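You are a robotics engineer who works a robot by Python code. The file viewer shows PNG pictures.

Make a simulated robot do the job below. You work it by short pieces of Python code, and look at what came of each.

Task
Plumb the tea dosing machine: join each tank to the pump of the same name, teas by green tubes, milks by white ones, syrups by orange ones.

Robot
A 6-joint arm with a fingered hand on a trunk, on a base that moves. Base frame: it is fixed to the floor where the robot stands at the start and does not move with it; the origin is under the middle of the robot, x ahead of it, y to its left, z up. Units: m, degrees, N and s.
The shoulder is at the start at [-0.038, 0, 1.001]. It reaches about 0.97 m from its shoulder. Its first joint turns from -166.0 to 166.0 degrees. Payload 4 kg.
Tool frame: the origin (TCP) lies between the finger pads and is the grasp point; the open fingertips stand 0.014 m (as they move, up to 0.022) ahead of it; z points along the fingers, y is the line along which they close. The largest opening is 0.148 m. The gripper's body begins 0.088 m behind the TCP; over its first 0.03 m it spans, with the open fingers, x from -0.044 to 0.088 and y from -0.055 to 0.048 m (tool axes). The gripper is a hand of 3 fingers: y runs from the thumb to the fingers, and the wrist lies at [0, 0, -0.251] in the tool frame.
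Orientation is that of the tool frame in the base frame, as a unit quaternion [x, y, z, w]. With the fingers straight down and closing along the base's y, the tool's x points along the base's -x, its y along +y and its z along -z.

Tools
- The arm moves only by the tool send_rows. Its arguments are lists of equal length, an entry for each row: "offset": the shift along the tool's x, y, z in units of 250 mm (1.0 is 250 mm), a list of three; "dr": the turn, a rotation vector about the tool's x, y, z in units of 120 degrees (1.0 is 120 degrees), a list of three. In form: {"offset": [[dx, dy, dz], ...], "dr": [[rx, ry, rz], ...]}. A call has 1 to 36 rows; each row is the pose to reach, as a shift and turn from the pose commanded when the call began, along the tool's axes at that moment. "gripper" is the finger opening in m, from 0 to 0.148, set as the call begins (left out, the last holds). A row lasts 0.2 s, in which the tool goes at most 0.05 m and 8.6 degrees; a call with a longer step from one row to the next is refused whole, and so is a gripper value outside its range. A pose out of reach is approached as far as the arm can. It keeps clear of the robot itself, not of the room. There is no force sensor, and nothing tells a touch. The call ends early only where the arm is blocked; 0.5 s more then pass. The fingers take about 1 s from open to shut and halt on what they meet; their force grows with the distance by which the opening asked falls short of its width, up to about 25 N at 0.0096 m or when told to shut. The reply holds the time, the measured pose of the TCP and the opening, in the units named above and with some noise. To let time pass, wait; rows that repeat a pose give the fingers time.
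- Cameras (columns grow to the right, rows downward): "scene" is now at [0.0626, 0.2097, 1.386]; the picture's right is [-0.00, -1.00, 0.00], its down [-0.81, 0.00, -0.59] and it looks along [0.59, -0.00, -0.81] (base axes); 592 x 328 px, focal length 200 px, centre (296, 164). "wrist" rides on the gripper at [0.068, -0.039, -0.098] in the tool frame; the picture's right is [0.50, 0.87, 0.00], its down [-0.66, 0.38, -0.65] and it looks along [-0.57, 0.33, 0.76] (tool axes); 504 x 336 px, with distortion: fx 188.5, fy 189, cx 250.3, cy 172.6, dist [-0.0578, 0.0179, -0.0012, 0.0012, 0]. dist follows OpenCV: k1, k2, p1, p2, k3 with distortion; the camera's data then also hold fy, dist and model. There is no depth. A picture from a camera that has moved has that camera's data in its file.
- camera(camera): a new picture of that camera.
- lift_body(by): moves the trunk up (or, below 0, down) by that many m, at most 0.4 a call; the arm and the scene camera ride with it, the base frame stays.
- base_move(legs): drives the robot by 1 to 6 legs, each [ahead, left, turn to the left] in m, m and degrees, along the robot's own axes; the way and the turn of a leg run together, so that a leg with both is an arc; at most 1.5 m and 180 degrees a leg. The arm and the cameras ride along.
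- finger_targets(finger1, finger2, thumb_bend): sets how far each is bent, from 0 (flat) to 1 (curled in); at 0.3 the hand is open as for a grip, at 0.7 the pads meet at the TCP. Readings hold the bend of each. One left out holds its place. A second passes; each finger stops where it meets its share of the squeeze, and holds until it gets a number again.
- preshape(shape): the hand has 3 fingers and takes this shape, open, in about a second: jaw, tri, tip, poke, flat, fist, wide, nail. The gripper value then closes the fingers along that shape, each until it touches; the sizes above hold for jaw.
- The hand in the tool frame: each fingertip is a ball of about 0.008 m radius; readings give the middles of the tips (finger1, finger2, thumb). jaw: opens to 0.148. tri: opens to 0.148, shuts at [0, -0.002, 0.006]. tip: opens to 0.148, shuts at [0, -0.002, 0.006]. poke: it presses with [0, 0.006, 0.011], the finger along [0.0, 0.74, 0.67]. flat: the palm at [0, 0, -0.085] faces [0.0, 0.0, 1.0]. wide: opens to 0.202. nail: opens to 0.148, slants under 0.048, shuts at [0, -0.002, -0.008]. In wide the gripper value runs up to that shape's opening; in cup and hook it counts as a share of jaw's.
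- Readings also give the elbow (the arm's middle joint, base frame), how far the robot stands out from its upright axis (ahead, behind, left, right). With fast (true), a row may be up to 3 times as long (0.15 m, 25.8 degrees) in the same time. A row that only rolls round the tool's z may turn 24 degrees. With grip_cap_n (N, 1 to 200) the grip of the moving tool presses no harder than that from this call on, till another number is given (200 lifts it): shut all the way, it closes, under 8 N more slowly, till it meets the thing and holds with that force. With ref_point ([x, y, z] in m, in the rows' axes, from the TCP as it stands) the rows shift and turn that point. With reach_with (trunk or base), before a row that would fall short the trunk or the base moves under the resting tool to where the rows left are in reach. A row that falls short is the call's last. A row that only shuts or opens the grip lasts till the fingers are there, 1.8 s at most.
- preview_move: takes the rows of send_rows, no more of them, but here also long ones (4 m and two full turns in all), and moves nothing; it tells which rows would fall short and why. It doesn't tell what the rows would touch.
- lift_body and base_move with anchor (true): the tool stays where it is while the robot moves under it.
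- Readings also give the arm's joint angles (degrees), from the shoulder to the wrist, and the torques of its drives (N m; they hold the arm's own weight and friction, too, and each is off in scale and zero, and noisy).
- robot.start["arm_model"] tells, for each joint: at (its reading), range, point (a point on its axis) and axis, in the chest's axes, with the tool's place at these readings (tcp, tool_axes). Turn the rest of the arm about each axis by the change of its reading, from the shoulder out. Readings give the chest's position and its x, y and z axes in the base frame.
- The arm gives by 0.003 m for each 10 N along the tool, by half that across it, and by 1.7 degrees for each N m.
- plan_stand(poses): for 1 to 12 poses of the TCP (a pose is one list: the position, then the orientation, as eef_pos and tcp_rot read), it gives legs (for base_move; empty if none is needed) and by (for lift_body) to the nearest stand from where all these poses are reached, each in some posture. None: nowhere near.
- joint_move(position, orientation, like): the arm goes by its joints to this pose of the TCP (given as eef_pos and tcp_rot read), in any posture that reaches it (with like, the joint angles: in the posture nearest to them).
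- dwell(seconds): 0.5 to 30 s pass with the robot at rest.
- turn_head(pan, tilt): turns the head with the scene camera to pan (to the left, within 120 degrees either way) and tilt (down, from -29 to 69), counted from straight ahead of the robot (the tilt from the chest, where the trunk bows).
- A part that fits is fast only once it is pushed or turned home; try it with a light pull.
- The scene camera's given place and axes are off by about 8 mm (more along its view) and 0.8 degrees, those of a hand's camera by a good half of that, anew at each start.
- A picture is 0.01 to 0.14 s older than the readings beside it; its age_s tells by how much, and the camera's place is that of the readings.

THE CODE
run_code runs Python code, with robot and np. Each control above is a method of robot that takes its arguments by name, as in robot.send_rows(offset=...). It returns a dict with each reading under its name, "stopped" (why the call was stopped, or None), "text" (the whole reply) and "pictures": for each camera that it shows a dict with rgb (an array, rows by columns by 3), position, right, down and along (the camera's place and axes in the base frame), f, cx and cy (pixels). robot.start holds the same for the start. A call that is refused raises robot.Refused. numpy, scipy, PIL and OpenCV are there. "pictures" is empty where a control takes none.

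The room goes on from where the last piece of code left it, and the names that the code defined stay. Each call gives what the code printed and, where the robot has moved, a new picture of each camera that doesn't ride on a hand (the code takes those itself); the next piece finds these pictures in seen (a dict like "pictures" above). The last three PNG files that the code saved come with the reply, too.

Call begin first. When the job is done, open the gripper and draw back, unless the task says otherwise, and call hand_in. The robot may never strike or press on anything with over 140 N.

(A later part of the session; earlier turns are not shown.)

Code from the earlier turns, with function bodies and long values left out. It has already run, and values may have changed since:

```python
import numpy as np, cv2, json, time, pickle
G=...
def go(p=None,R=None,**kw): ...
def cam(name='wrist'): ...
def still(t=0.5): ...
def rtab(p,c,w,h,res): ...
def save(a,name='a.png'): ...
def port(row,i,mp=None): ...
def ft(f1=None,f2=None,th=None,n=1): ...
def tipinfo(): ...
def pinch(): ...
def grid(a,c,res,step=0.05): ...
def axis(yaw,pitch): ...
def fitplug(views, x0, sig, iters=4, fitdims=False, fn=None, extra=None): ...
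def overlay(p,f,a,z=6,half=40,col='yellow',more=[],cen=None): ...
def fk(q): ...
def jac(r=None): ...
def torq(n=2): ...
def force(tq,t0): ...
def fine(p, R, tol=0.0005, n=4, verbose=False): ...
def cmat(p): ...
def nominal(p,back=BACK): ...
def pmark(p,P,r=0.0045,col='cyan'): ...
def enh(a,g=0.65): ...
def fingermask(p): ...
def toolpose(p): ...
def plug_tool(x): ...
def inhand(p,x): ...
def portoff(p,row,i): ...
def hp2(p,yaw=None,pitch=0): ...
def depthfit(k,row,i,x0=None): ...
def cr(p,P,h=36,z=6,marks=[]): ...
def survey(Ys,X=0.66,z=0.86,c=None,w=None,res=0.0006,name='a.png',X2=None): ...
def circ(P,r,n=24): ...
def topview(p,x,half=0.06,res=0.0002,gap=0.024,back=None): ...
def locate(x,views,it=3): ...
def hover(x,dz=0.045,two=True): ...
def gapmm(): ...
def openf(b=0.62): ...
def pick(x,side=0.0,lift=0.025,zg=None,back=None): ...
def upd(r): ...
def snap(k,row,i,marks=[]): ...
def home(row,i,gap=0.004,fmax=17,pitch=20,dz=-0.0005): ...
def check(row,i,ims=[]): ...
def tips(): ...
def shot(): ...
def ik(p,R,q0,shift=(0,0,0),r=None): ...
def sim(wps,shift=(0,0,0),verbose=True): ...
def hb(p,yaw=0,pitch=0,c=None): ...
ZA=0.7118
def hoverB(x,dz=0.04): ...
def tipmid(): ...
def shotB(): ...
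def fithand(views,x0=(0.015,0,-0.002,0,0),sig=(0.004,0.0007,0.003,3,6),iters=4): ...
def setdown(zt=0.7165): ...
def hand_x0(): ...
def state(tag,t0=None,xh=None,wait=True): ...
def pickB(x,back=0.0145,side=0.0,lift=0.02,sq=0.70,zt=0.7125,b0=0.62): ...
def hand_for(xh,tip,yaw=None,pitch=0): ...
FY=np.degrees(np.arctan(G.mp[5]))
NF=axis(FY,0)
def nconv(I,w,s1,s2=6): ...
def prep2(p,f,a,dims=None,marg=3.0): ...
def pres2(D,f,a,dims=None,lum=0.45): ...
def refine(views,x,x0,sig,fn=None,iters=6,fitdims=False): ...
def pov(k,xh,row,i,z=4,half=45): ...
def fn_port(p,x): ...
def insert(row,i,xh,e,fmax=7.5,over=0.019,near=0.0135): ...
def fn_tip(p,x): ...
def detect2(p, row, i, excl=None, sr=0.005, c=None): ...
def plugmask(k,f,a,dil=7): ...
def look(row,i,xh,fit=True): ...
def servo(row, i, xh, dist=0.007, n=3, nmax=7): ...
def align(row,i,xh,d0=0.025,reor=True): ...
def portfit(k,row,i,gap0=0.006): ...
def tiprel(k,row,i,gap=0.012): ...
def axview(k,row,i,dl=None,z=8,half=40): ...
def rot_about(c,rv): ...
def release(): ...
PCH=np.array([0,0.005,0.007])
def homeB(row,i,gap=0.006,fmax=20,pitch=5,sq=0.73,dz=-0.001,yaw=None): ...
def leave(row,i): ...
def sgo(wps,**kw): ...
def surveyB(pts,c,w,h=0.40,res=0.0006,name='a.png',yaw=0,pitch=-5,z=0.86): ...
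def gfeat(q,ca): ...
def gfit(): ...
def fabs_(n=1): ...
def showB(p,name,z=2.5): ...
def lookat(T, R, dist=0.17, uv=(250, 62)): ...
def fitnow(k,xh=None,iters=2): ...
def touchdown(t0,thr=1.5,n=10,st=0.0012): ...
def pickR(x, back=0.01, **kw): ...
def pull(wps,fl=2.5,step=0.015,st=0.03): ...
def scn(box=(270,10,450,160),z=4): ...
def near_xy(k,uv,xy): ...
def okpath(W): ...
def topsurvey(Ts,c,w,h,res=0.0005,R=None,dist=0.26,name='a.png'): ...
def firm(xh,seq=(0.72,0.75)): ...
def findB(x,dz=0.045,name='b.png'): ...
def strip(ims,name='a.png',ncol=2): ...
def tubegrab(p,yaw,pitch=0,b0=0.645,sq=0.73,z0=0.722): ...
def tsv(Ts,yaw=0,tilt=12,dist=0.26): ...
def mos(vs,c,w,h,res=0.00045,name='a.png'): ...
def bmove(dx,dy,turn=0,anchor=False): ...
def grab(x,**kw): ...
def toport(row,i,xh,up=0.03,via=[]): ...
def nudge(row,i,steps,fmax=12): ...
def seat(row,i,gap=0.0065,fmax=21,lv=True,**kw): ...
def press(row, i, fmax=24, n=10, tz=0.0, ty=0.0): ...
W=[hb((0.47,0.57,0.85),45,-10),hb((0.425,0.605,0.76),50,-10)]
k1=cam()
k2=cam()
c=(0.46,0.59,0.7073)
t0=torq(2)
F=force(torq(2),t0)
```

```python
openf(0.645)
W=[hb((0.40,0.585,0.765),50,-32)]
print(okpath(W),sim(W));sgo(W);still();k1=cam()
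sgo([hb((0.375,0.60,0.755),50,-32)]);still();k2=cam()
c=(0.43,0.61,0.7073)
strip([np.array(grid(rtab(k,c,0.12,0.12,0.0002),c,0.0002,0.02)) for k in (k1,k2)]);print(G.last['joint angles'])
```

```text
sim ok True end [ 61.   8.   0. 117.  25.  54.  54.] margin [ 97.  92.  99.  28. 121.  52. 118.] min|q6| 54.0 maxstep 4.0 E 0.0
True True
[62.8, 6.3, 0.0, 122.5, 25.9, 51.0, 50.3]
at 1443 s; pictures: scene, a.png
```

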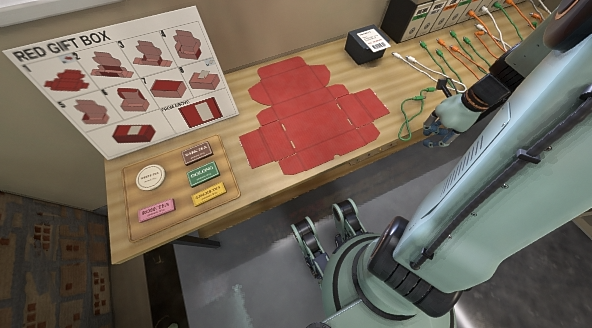

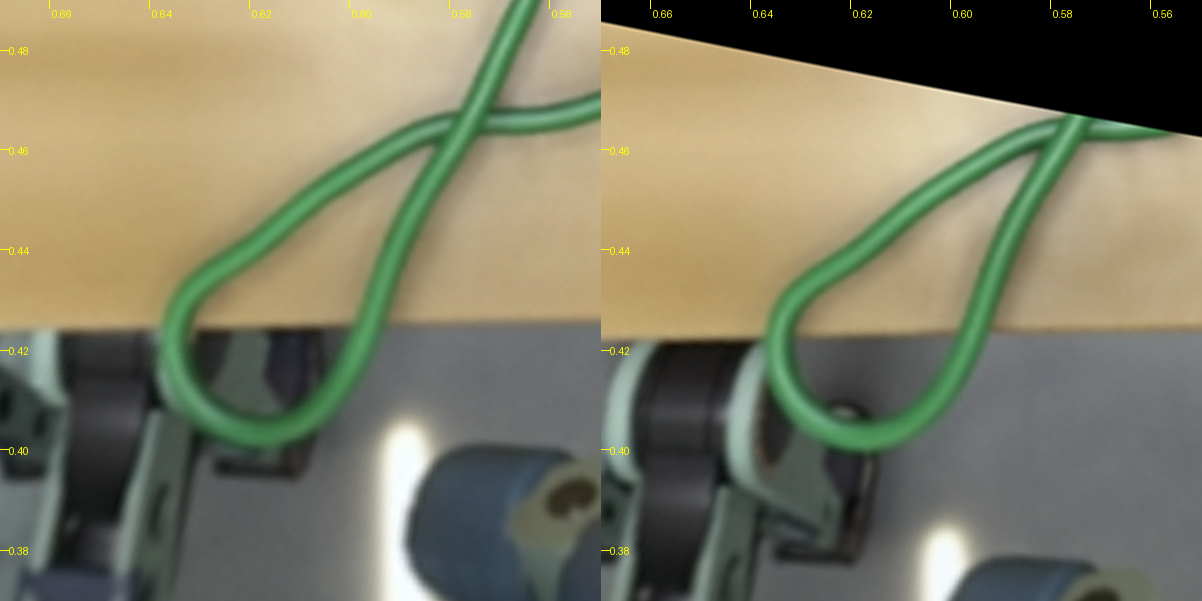

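```python
G.ims=[];ft(0.653,0.653)
g=np.array([0.4035,0.6235,0.709])
sgo([hb(g+[0,0,0.025],58,-32)],step=0.02);still();t0=torq(2);shotB()
go(*hb(g+[0,0,0.004],58,-32),step=0.007);print(force(torq(2),t0).round(1),tipmid().round(4))
go(*hb(g,58,-32),step=0.004);print(force(torq(2),t0).round(1),tipmid().round(4));shotB()
ft(0.69,0.69);ft(0.725,0.725,None,2);print(tipinfo(),tipmid().round(4));shotB()
go(G.cp+[0.005,-0.005,0.03],step=0.008);still();shotB();print(tipinfo());save(np.hstack(G.ims))
```

```text
[ 0.5 -0.1 -1. ] [0.4038 0.6224 0.7128]
[-1.2 -0.1 -0.6] [0.4032 0.6225 0.7095]
r [ 9.7  9.9 27.7] z [  6.7   7.  -38.5] gap 2.4 mid [-0.1  3.5  6.8] bend [0.69, 0.69, 1.0] [0.4068 0.6272 0.7097]
r [ 9.7  9.9 28.1] z [  6.7   7.  -38.8] gap 2.4 mid [-0.1  3.5  6.8] bend [0.69, 0.69, 1.0]
at 1454 s; pictures: scene, a.png
```

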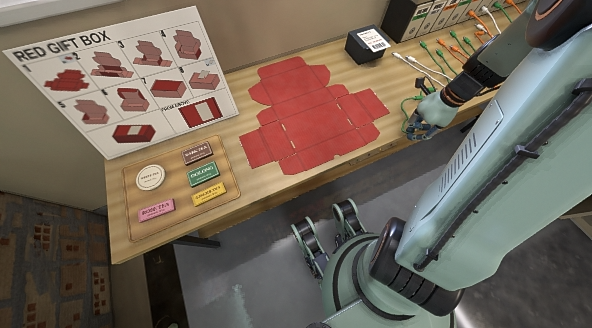

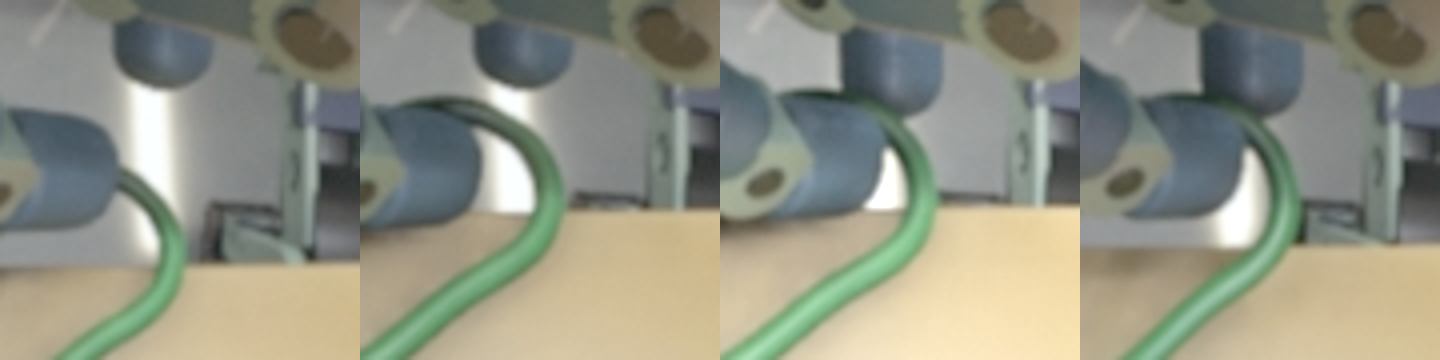

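```python
W=[hb((0.44,0.57,0.82),55,-25),hb((0.50,0.52,0.93),55,-10),hb((0.55,0.50,1.02),50,0),hb((0.56,0.50,1.09),45,0)]
print(okpath(W),sim(W));ims=[]
for w in W:
    sgo([w],step=0.015);still();ims.append(scn((350,0,520,160),3.5));print(round(gapmm(),1))
strip(ims)
```

```text
sim ok False end [ 70.  43.   0.  12.  61. 122.  97.] margin [ 94.  73.  99.  10. 103.  -7.  75.] min|q6| 49.0 maxstep 16.0 E 0.0164
sim ok False end [ 70.  43.   0.  12.  61. 122.  97.] margin [ 94.  73.  99.  10. 103.  -7.  75.] min|q6| 49.0 maxstep 16.0 E 0.0164
False False
2.4
2.4
sim ok False end [ 69.  35.   0.  41.  52. 113.  76.] margin [ 95.  83.  99.  39. 112.   2.  96.] min|q6| 98.0 maxstep 7.0 E 0.0
Traceback (most recent call last):
  File "code157", line 4, in <module>
    sgo([w],step=0.015);still();ims.append(scn((350,0,520,160),3.5));print(round(gapmm(),1))
    ~~~^^^^^^^^^^^^^^^^
  File "code73", line 4, in sgo
    if not sim(wps,verbose=False): raise RuntimeError('path not ok')
                                   ^^^^^^^^^^^^^^^^^^^^^^^^^^^^^^^^^
RuntimeError: path not ok
at 1459 s; pictures: scene
```

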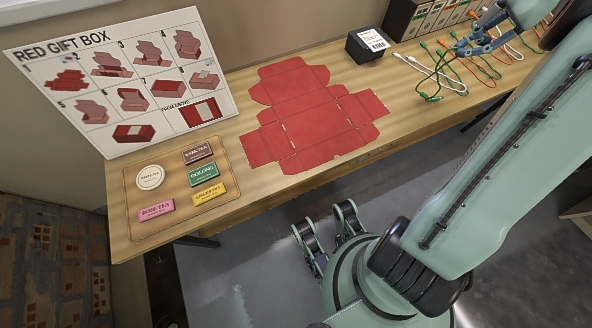

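```python
bmove(0,-0.14,anchor=True)
W=[hb((0.53,0.50,1.01),45,0),hb((0.56,0.49,1.09),40,0)]
ok=okpath(W);print(ok,sim(W))
if ok:
    for w in W:
        sgo([w],step=0.015);still(1);ims.append(scn((350,0,520,160),3.5));print(round(gapmm(),1))
    strip(ims[-2:]);showB(cam(),'b.png',2)
```

```text
None [-0.0425, 0.7875, 15.7] chest [0.118 0.768 0.881] pinch [0.501 0.519 0.928] [59.5, 3.2, 0.0, 98.2, 39.1, 87.1, 57.2]
sim ok True end [ 65.   8.   0.  69.  53. 103.  84.] margin [ 99.  87.  99.  49. 111.  12.  88.] min|q6| 87.0 maxstep 4.0 E 0.0
True True
2.4
2.4
at 1469 s; pictures: scene, a.png, b.png
```

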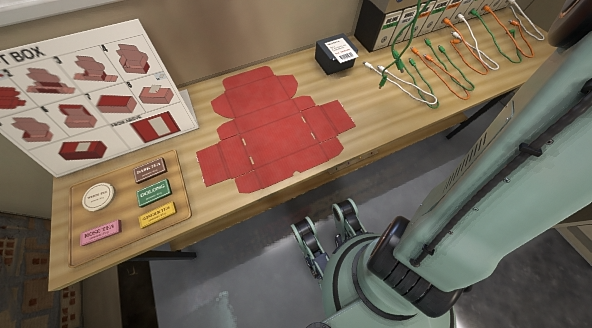

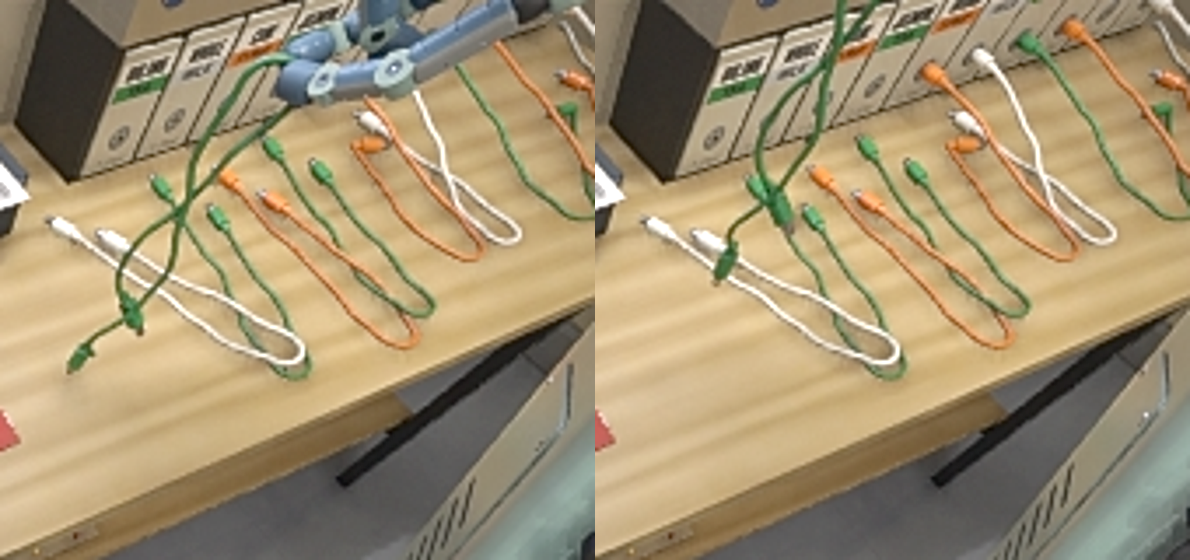

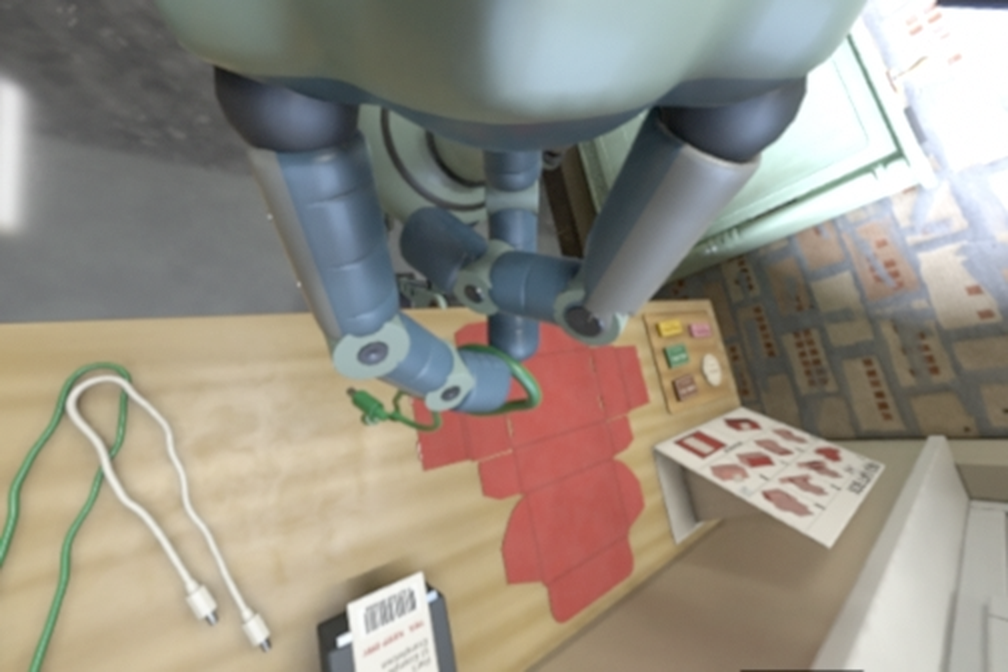

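```python
bmove(0,-0.60);still(2);print(round(gapmm(),1))
save(scn((230,0,450,190),4.5));showB(cam(),'b.png',2)
W=[hb((0.70,-0.115,1.07),55,0),hb((0.69,-0.115,1.0),55,0),hb((0.60,-0.115,0.94),60,0),hb((0.51,-0.115,0.85),70,-10),hb((0.45,-0.115,0.79),80,-20),hb((0.43,-0.115,0.72),85,-30)]
print(sim(W),okpath(W))
```

```text
None [0.1193, 0.199, 15.7] chest [0.123 0.161 0.883] pinch [ 0.564 -0.115  1.091] [64.8, 8.0, 0.0, 69.9, 52.6, 102.5, 83.8]
2.4
sim ok False end [ 53. 113.   0. -96.  46. 155.  85.] margin [ 99.   5.  99. -98.  87. -40.  47.] min|q6| 102.0 maxstep 35.0 E 0.0059
sim ok False end [ 53. 113.   0. -96.  46. 155.  85.] margin [ 99.   5.  99. -98.  87. -40.  47.] min|q6| 102.0 maxstep 35.0 E 0.0059
False False
at 1482 s; pictures: scene, a.png, b.png
```

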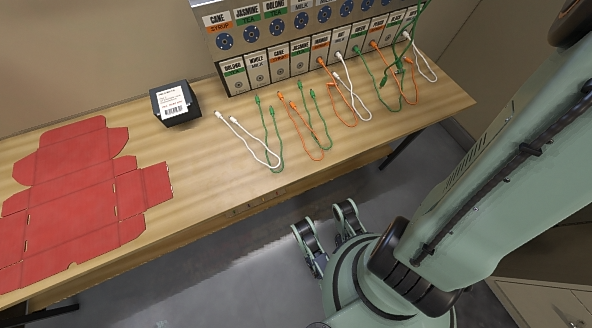

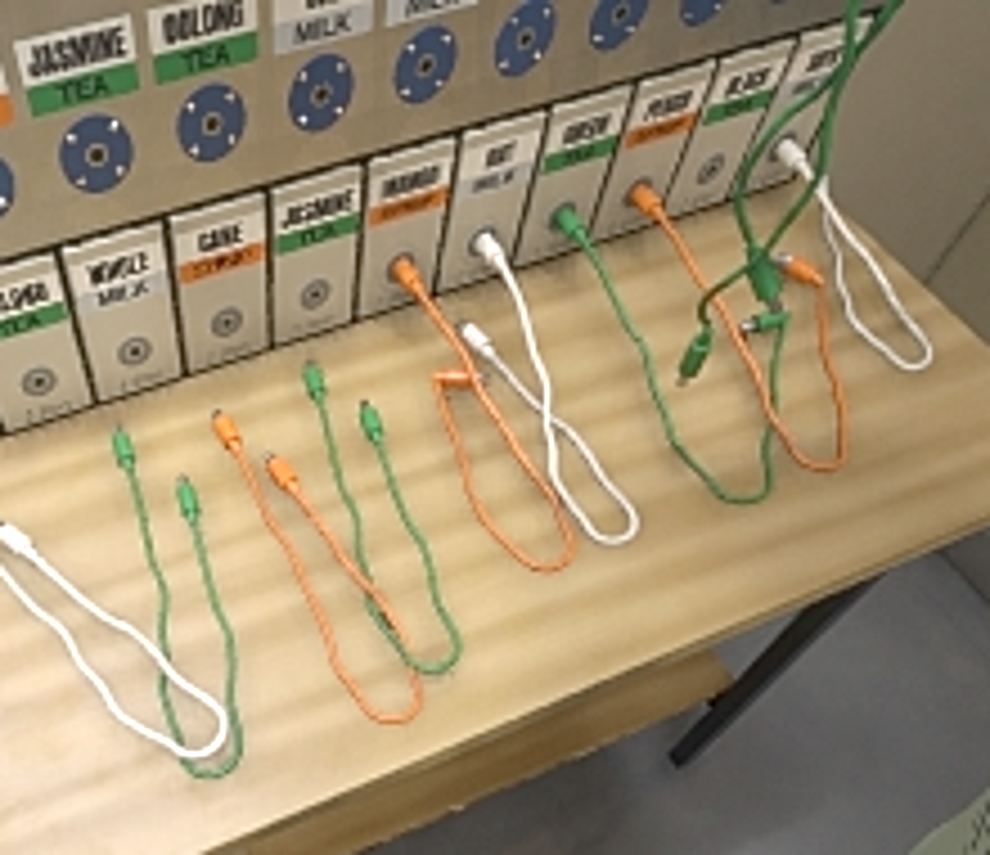

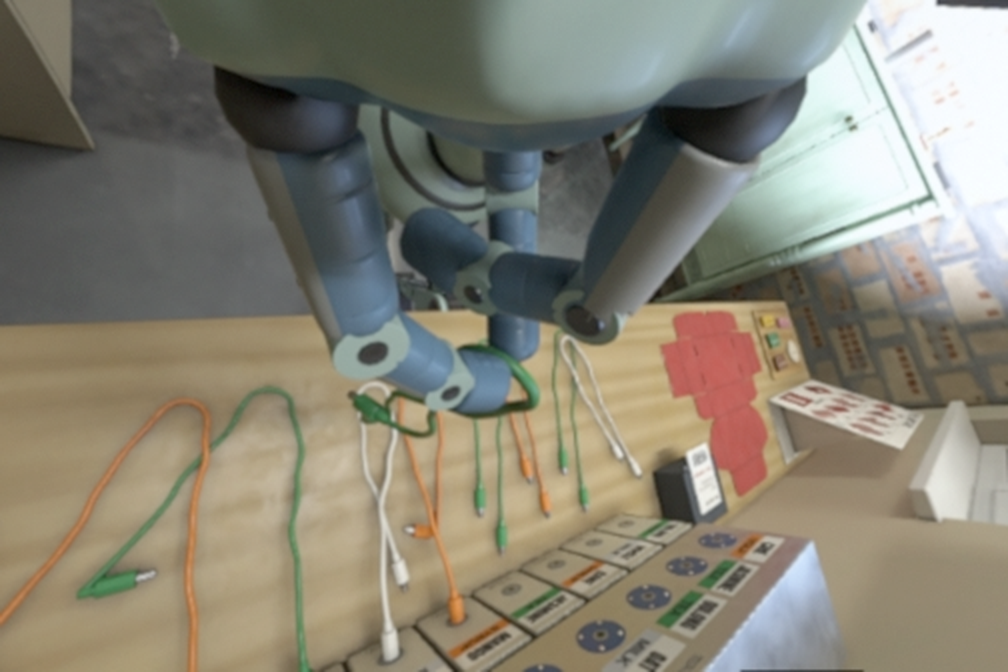

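```python
Y0=-0.125
W=[hb((0.715,Y0,1.08),30,5),hb((0.71,Y0,1.02),30,5),hb((0.60,Y0,0.99),45,0),hb((0.51,Y0,0.92),60,-10),hb((0.45,Y0,0.83),75,-20)]
ok=sim(W) and okpath(W);print(ok)
if ok:
    ims=[]
    sgo(W[:1],step=0.015);still(2)
    for w in W[1:]:
        sgo([w],step=0.015);still();ims.append(scn((290,0,450,160),3.5))
    strip(ims);showB(cam(),'b.png',2)
```

```text
sim ok True end [ 59.   9.   0. 105.  27.  76.  35.] margin [ 99.  92.  99.  42. 108.  12.  68.] min|q6| 76.0 maxstep 4.0 E 0.0
True
at 1501 s; pictures: scene, a.png, b.png
```

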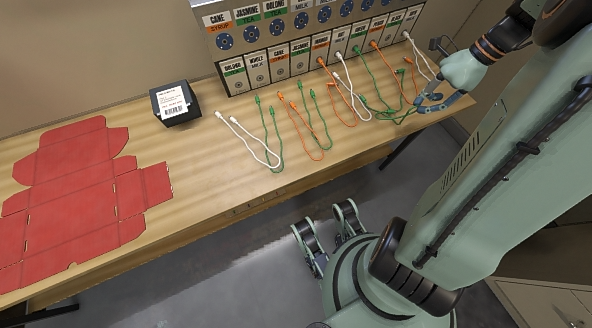

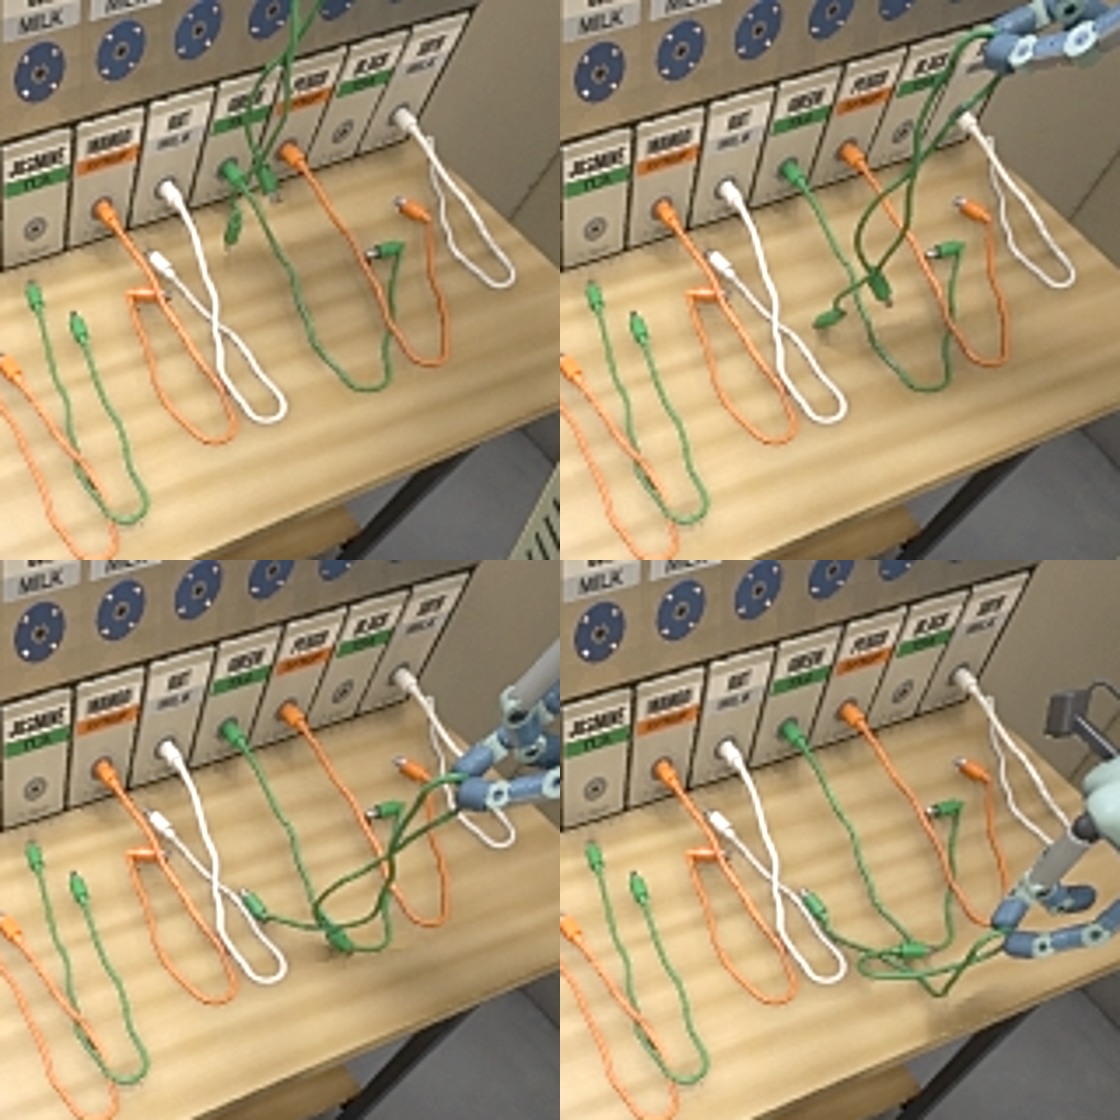

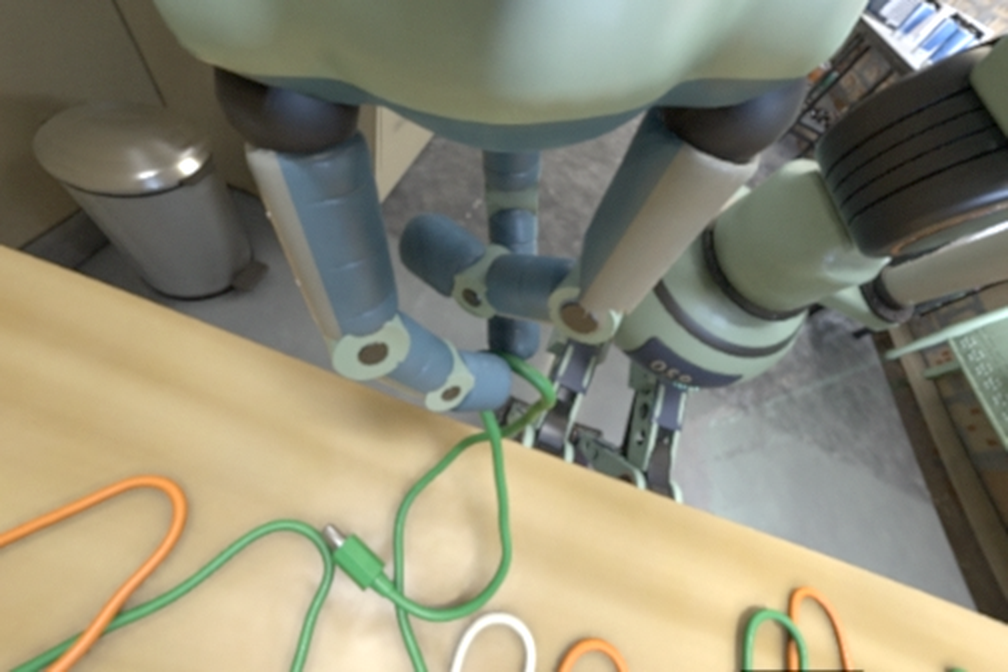

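```python
W=[hb((0.44,-0.135,0.77),80,-25),hb((0.44,-0.14,0.718),80,-30)]
sgo(W,step=0.01);still()
ft(0.68,0.68);ft(0.65,0.65);still();go(G.cp+[0,0,0.06],step=0.012);openf(0.62)
sgo([hb((0.55,-0.18,0.86),40,-15)])
vs=tsv([(0.53,-0.12),(0.66,-0.12)])
mos(vs,(0.60,-0.11,0.709),0.36,0.42,res=0.0005);
```

```text
at 1515 s; pictures: scene, a.png
```

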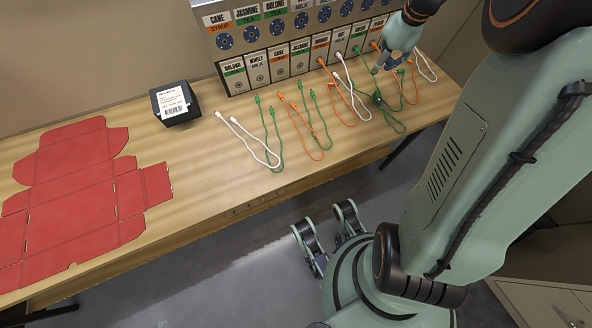

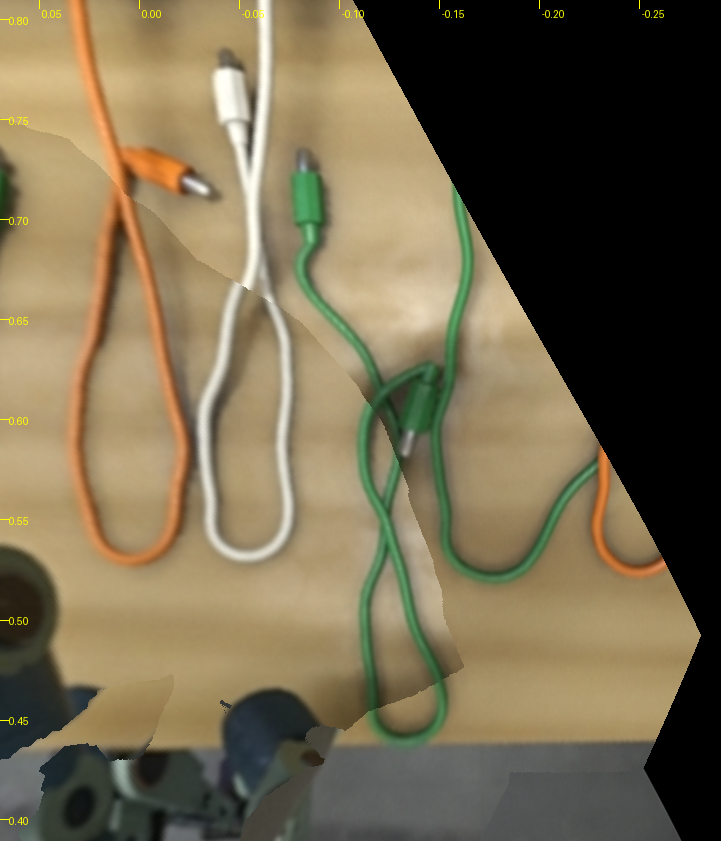

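```python
sgo([hb((0.68,-0.11,0.80),5,-5)])
x=findB(np.array([0.723,-0.083,ZA,3,0]),dz=0.05)
showB(G.hv[1],'a.png',2);print(G.last['joint angles'])
```

```text
plug [ 0.7216 -0.0848  0.7118  3.891  -0.1544] 0.85
[36.9, 16.6, 0.0, 111.1, 80.9, 30.7, 74.3]
at 1519 s; pictures: scene, b.png, a.png
```

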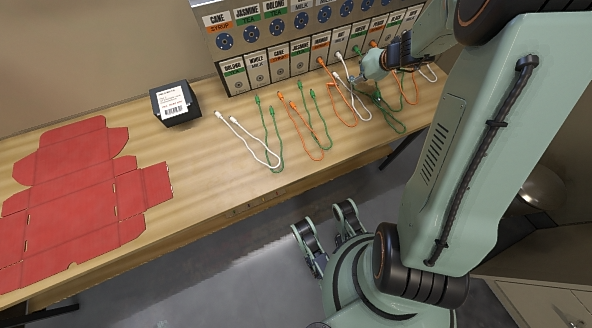

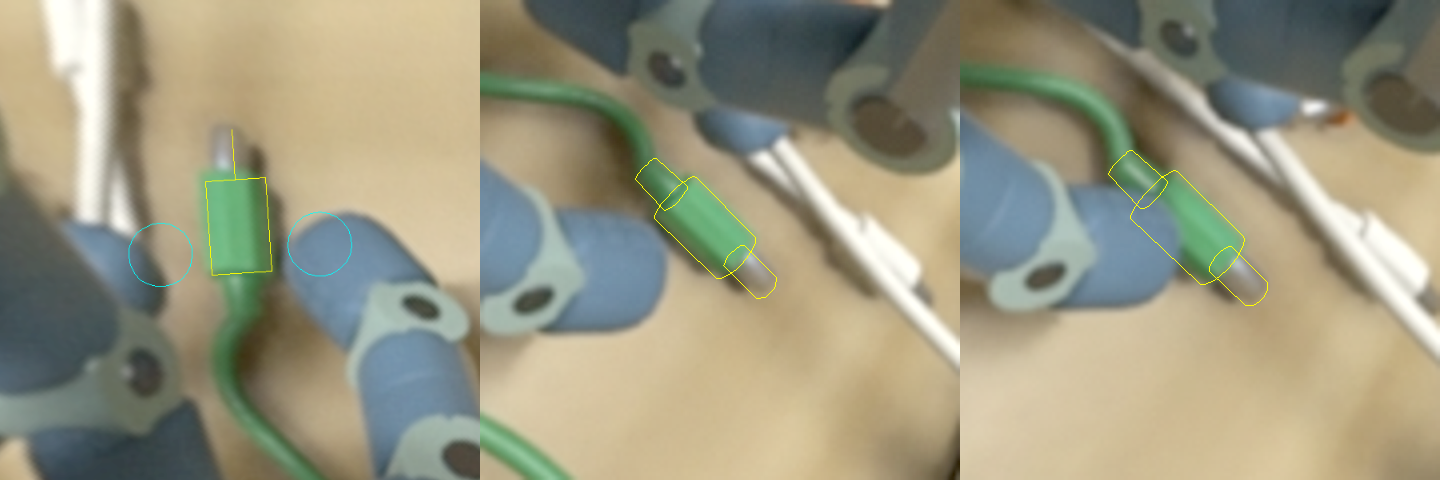

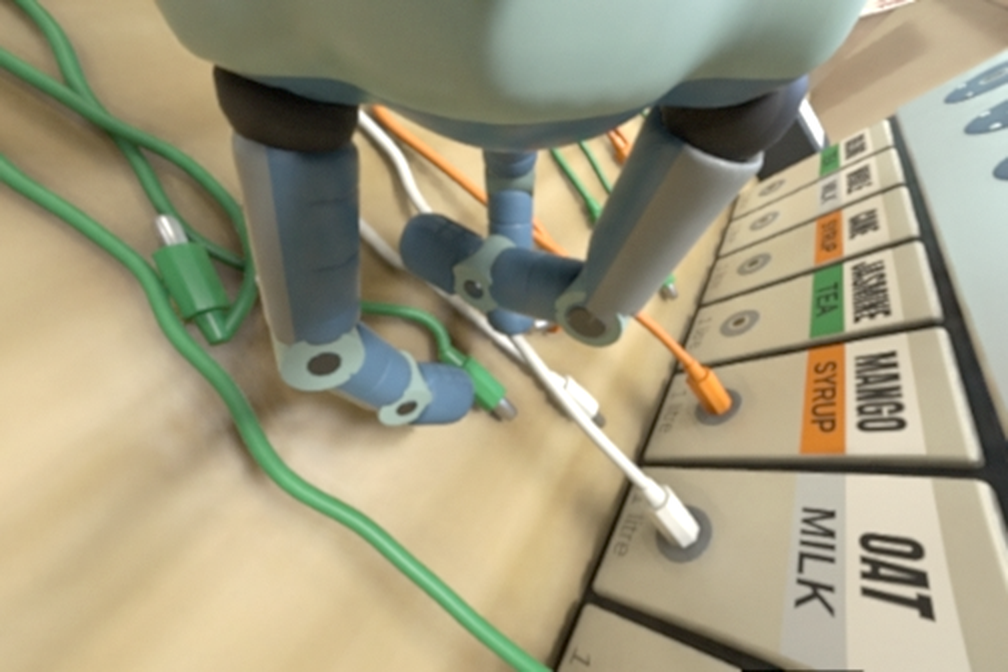

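```python
def pickB(x,back=0.0145,appr=0.0,lift=0.02,sq=0.70,zt=0.7125,b0=0.62,fearly=3.5):
    G.ims=[];a=axis(x[3],0);n=np.array([-a[1],a[0],0]);g=x[:3]-back*a;g[2]=zt+0.008
    ft(b0,b0)
    sgo([hb(g+appr*n+[0,0,0.022],x[3])],step=0.02);t0=torq(2)
    if appr:
        go(*hb(g+appr*n+[0,0,0.0075],x[3]),step=0.006);go(*hb(g+[0,0,0.0075],x[3]),step=0.005)
    go(*hb(g,x[3]),step=0.006);F=force(torq(2),t0)
    if np.linalg.norm(F)>fearly: shotB();save(np.hstack(G.ims));raise RuntimeError('touch early %s'%F)
    ft(0.642,0.642);g[2]=zt+0.0035;go(*hb(g,x[3]));F0=force(torq(2),t0)
    if F0[2]>1.5: F0[2]=0
    else:
        for i in range(7):
            g[2]-=0.0012;go(*hb(g,x[3]));F=force(torq(2),t0)
            if F[2]-min(F0[2],0)>1.3: break
    print('down',round(g[2],4),tipmid().round(4),F.round(1));shotB()
    if F[2]>2.8: go(G.cp+[0,0,0.0007])
    ft(sq,sq,None,2);print('shut',tipinfo(),force(torq(1),t0).round(1));shotB()
    go(G.cp+[0,0,0.008],step=0.004);go(G.cp+[0,0,lift-0.008],step=0.01)
    xh=state('up',t0);save(np.hstack(G.ims))
    if not 7<gapmm()<16: raise RuntimeError('no plug?')
    return xh
xh=pickB(x,appr=-0.014);i0=G.ims[0]
xh=firm(xh);showB(cam(),'b.png',2)
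```

```text
down 0.7148 [ 0.7058 -0.0855  0.716 ] [ 1.1 -1.   1.3]
shut r [15.7 12.1 29.7] z [  9.6   8.5 -39.8] gap 9.4 mid [2.1 5.5 9. ] bend [0.64, 0.67, 1.0] [-0.7  0.2  3.6]
up plug [15.2 -3.2 -2.9] [ 9.4 -2.5] tips [ 1.7 -3.6  0.2] rel z -3.2 gap 9.6 [-0.4 -0.6  0.2] cost 0.82
sq 0.72 plug [14.4  0.6  2.7] [ 2.5 11.7] tips [ 1.  -0.5  2.9] rel z -0.2 gap 10.8  cost 1.13
sq 0.75 plug [14.6 -0.6  5.6] [5.2 4.2] tips [ 3.1 -2.   5.7] rel z -0.1 gap 9.3  cost 1.16
r [14.8 10.8 28.9] z [  7.3   5.9 -40.1] gap 9.3 mid [2.  2.  6.6] bend [0.67, 0.69, 1.0]
at 1536 s; pictures: scene, a.png, b.png
```

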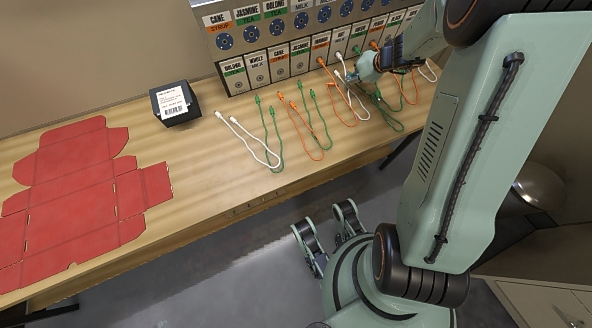

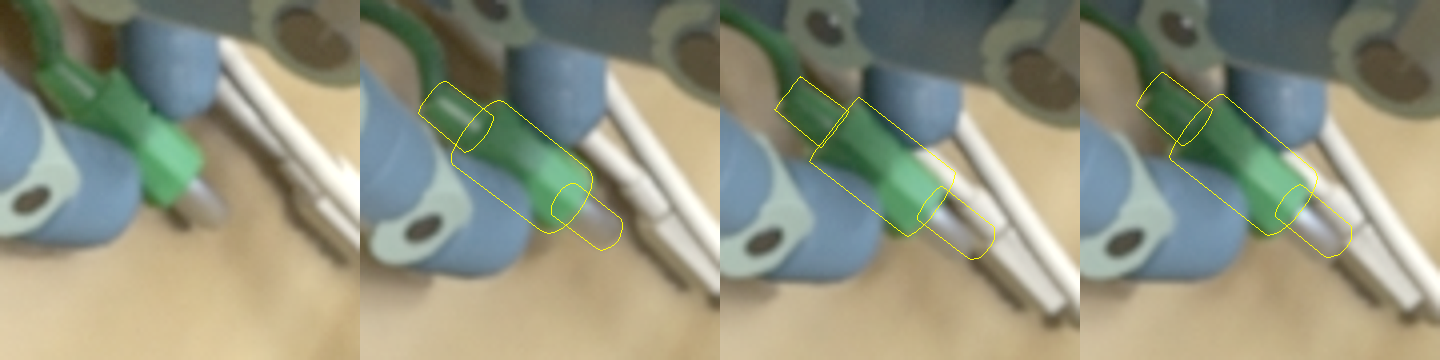

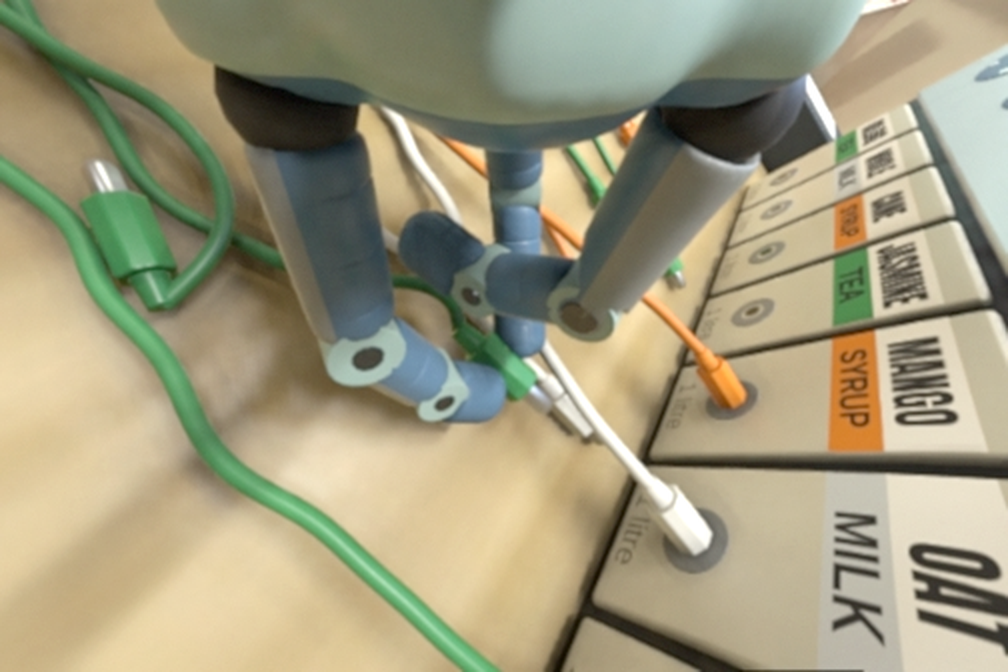

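```python
sgo([hb((0.705,-0.095,0.76),3,0),hb((0.70,-0.11,0.80),3,0)],step=0.012);G.ims=[];xh=state('up',None,xh);ims=[scn((290,0,470,160),3.5)]
bmove(0,-0.15);ims.append(scn((250,0,430,160),3.5))
sgo([hb((0.75,-0.315,0.79),2,0)],step=0.012);xh=state('up',None,xh);ims.append(scn((250,0,430,160),3.5))
ims.append(np.hstack(G.ims)[:,:630]);strip(ims);showB(cam(),'b.png',2)
```

```text
up plug [15.8 -0.5  2.6] [3.9 1.6] tips [ 3.  -1.6  6. ] rel z -3.4 gap 10.2  cost 1.15
None [0.1628, 0.0558, 16.0] chest [0.125 0.009 0.882] pinch [ 0.701 -0.26   0.799] [39.2, 13.7, 0.0, 106.1, 68.5, 34.5, 87.6]
up plug [15.9 -0.2  2.1] [3.3 2.2] tips [ 3.  -1.6  6. ] rel z -3.9 gap 10.2  cost 0.85
at 1543 s; pictures: scene, a.png, b.png
```

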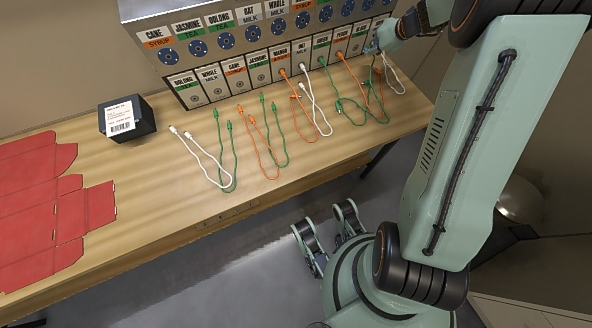

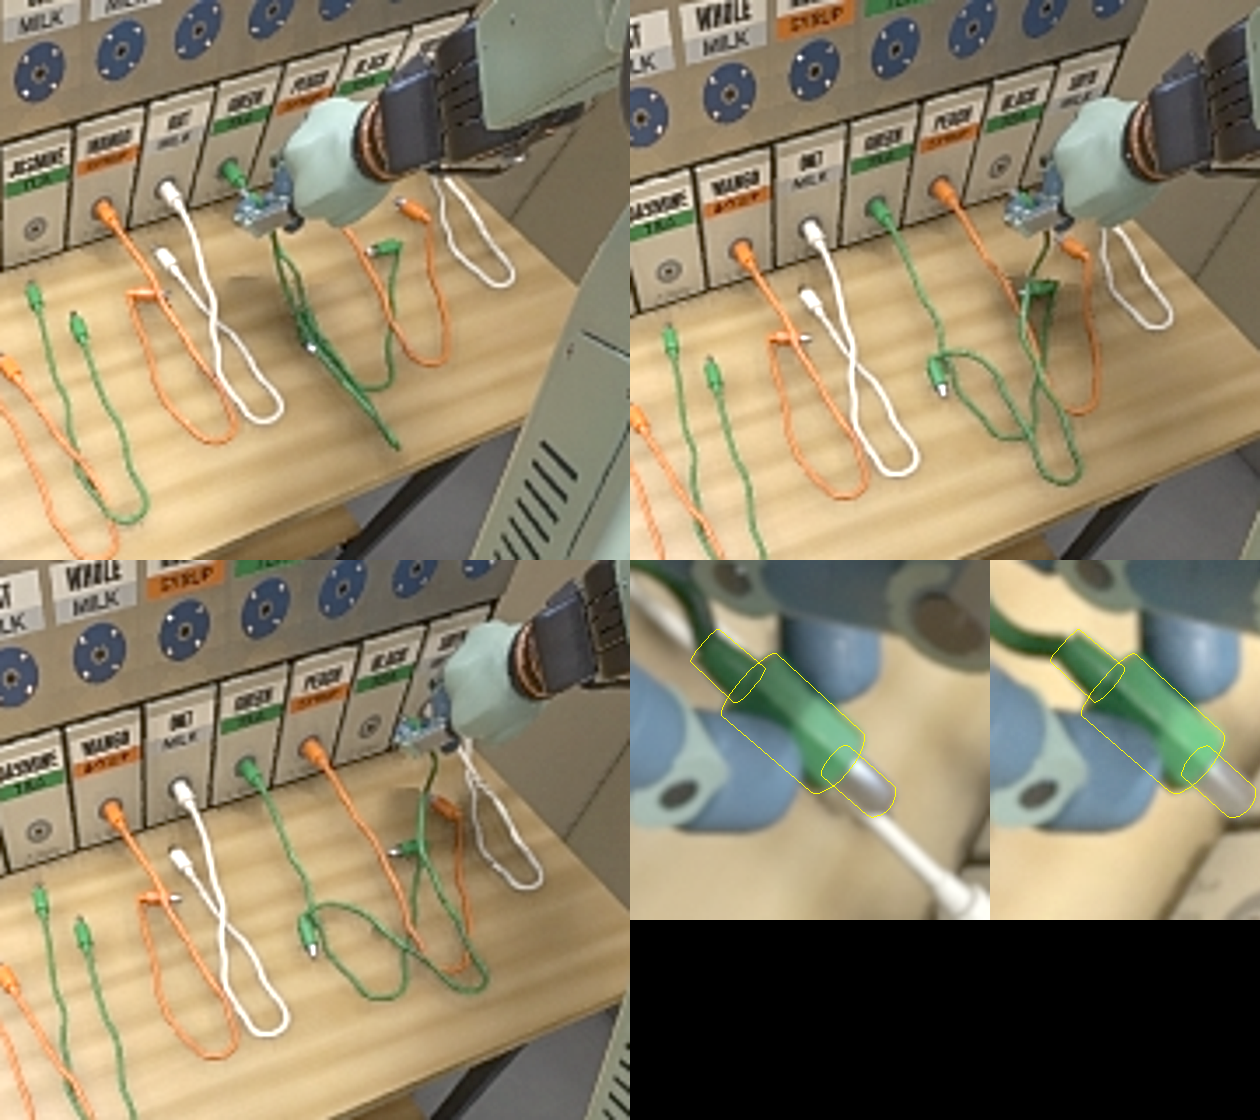

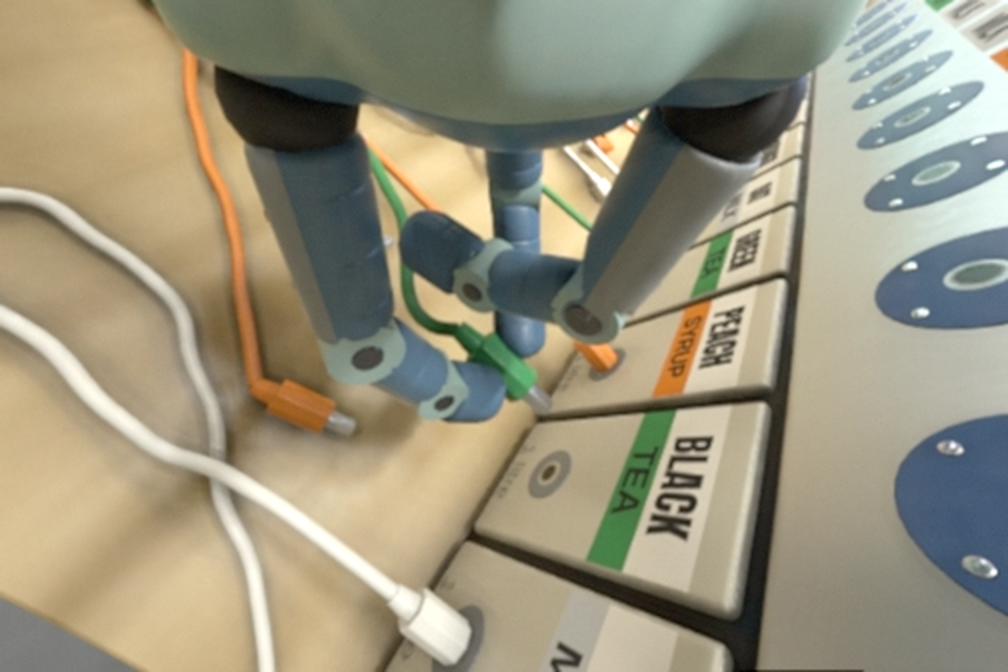

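```python
def align(row,i,xh):
    P=port(row,i);G.dl=np.zeros(3);X=[];G.ims=[]
    for d,dz in ((0.030,0.002),(0.022,-0.001),(0.016,0.0)):
        xm=np.mean(X,0) if X else xh
        sgo([hand_for(xm,P+G.dl-d*NF+[0,0,dz])],step=0.012);still()
        k,xh,e=look(row,i,xh);X.append(xh)
    G.ims.append(pov(k,xh,row,i))
    w=np.array([1,1.5,2.]);xm=(np.array(X)*w[:,None]).sum(0)/w.sum();print(' mean',(xm[:3]*1000).round(1),xm[3:].round(1))
    sgo([hand_for(xm,P+G.dl-0.010*NF)],step=0.01);still()
    C=[]
    for it in range(3):
        k,_,e=look(row,i,xm,fit=False);C.append(G.cp-e);c=np.mean(C,0)
        go(c-NF*(0.0085,0.007,0.007)[it]);still()
    G.ims.append(pov(k,xm,row,i));G.klast=k
    return xm,np.array([-0.007,0,0])
def toport(row,i,xh,up=0.0,via=[]):
    P=port(row,i);W=([(G.cp+[0,0,up],G.cR)] if up else [])+via+[hand_for(xh,P-0.04*NF+[0,0,0.004])]
    if not sim(W+[hand_for(xh,P+0.012*NF)]): raise RuntimeError('sim')
    sgo(W,step=0.015);xh,e=align(row,i,xh);save(np.hstack(G.ims),'c.png');return xh,e
xh,e=toport('T',9,xh)
r_=insert('T',9,xh,e,fmax=7.5)
```

```text
sim ok True end [ 35.  31.   0.  81.  53.  32. 111.] margin [124.  87.  99.  55. 102.  78.  61.] min|q6| 32.0 maxstep 4.0 E 0.0
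 hand [15.8 -0.4  2.3] [3.1 2.4] port ([-0.1, -0.2], 0.89, 1.0) tip-port [-29.6  -1.7   1.9] axis [0.9 0.3] gap 10.2
 hand [16.  -0.3  2.1] [ 5.4 -1.6] port ([0.3, -1.5], 0.88, 1.0) tip-port [-22.   -0.5  -3.2] axis [ 3.1 -3.8] gap 10.2
 hand [16.2 -0.3  2.1] [ 7.2 -4.5] port ([-0.3, 0.4], 0.89, 1.0) tip-port [-15.4   1.3  -4.5] axis [ 3.9 -5. ] gap 10.2
 mean [16.1 -0.3  2.1] [ 5.7 -2. ]
 hand [16.1 -0.3  2.1] [ 5.7 -2. ] port ([1.2, -1.1], 0.88, 0.86) tip-port [-10.3  -1.8   1.1] axis [0.8 0.1] gap 10.2
 hand [16.1 -0.3  2.1] [ 5.7 -2. ] port ([0.3, -0.3], 0.89, 0.84) tip-port [-7.9  0.4 -0.6] axis [0.8 0.1] gap 9.4
 hand [16.1 -0.3  2.1] [ 5.7 -2. ] port ([0.3, -1.0], 0.89, 0.82) tip-port [-7.  -0.  -0.6] axis [0.8 0.1] gap 9.4
-4.0:[0.1, 0.0, -0.5] -2.5:[-0.3, 0.4, -0.0] -1.0:[-0.3, 0.1, -0.2] 0.5:[-0.2, 0.2, -0.1] 2.0:[-0.9, 0.4, -0.5] 3.5:[-1.3, 0.6, -0.6] 5.0:[-3.3, 1.6, -0.2] 6.5:[-2.1, 1.2, -1.6] 8.0:[-4.7, 1.0, -0.8] 9.5:[-4.4, 1.4, -0.4] 11.0:[-6.1, 1.2, 0.1] 12.5:[-9.2, 0.7, 0.4]
gap 6.2 [ 1.2 -0.2] [0.5 2.8] tips [-18.4   0.3   1.9] r [14.6 11.5 29.1] z [  6.5   6.4 -40.2] gap 8.2 mid [1.9 4.8 6.4] bend [0.66, 0.68, 1.0]
at 1561 s; pictures: scene, c.png, a.png
```

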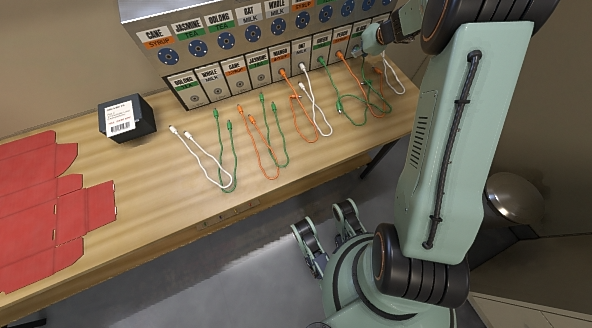

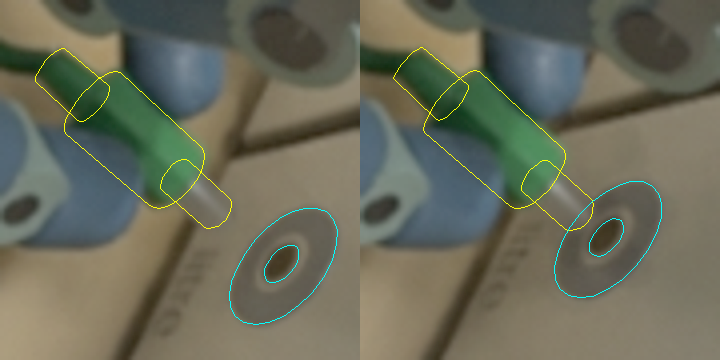

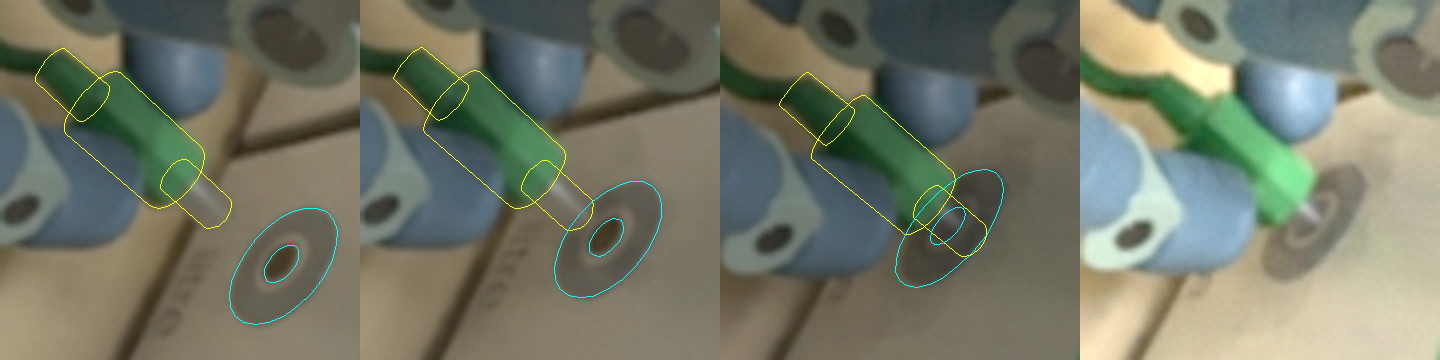

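```python
def seat(row,i,gap=0.0065,fmax=23,lv=True,rel=True,pitch=5,sq=0.73):
    P=port(row,i)
    if rel: release()
    k=cam();i0=axview(k,row,i,None,4.5)
    g=P-NF*(gap+0.023+0.009)+[0,0,-0.0005]
    go(G.cp-NF*0.006);sgo([hb(g,FY,pitch,PCH)],step=0.006);still()
    k=cam();d=detect2(k,row,i,plugmask(k,P-NF*gap,NF,9))
    if d and d[1]>0.7:
        tp,tR=toolpose(k);e=tp+tR@PCH-(g+d[0]);go(G.cp-0.7*np.array([0,e[1],e[2]]))
    G.t0=torq(3);ft(0.69,0.69);ft(sq,sq,None,2);k=cam();m,dl=tiprel(k,row,i,gap);i1=axview(k,row,i,dl,4.5);print('closed',(m*1000).round(1),'gap %.1f'%gapmm())
    im=press(row,i,fmax,n=20)
    m=((tipmid()-P)*1000);strip([i0,i1]+im,'a.png',4)
    if lv and -33.5<m[0]<-25:
        G.etol=0.035
        try: leave(row,i)
        finally: G.etol=0.012
seat('T',9,0.0062)
```

```text
closed [-38.1  -0.8   1. ] gap 1.9
[-4.6, 0.0, -5.6]@[-38.5, -0.6, 2.1] g1
[-7.4, -0.8, -3.2]@[-37.8, -1.0, 0.9] g1
[-8.8, -1.6, -3.4]@[-36.8, -0.3, -0.3] g2
[-12.8, -1.1, -2.5]@[-36.0, -0.2, 0.6] g1
[-14.2, 0.3, -2.5]@[-36.0, -0.4, -0.6] g-0
[-16.2, -1.4, -5.2]@[-36.6, -1.0, 0.2] g-0
[-18.7, -2.2, -4.6]@[-35.5, -0.2, -0.2] g-0
[-20.2, -0.8, -4.8]@[-35.9, -0.3, -0.6] g-2
[-20.8, -0.0, -3.1]@[-35.7, 1.2, -0.2] g-0
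[-22.4, -0.1, -4.0]@[-35.7, 0.0, -0.3] g-2
[-21.7, -0.1, -4.5]@[-35.8, 0.1, -0.4] g-2
at 1579 s; pictures: scene, a.png
```

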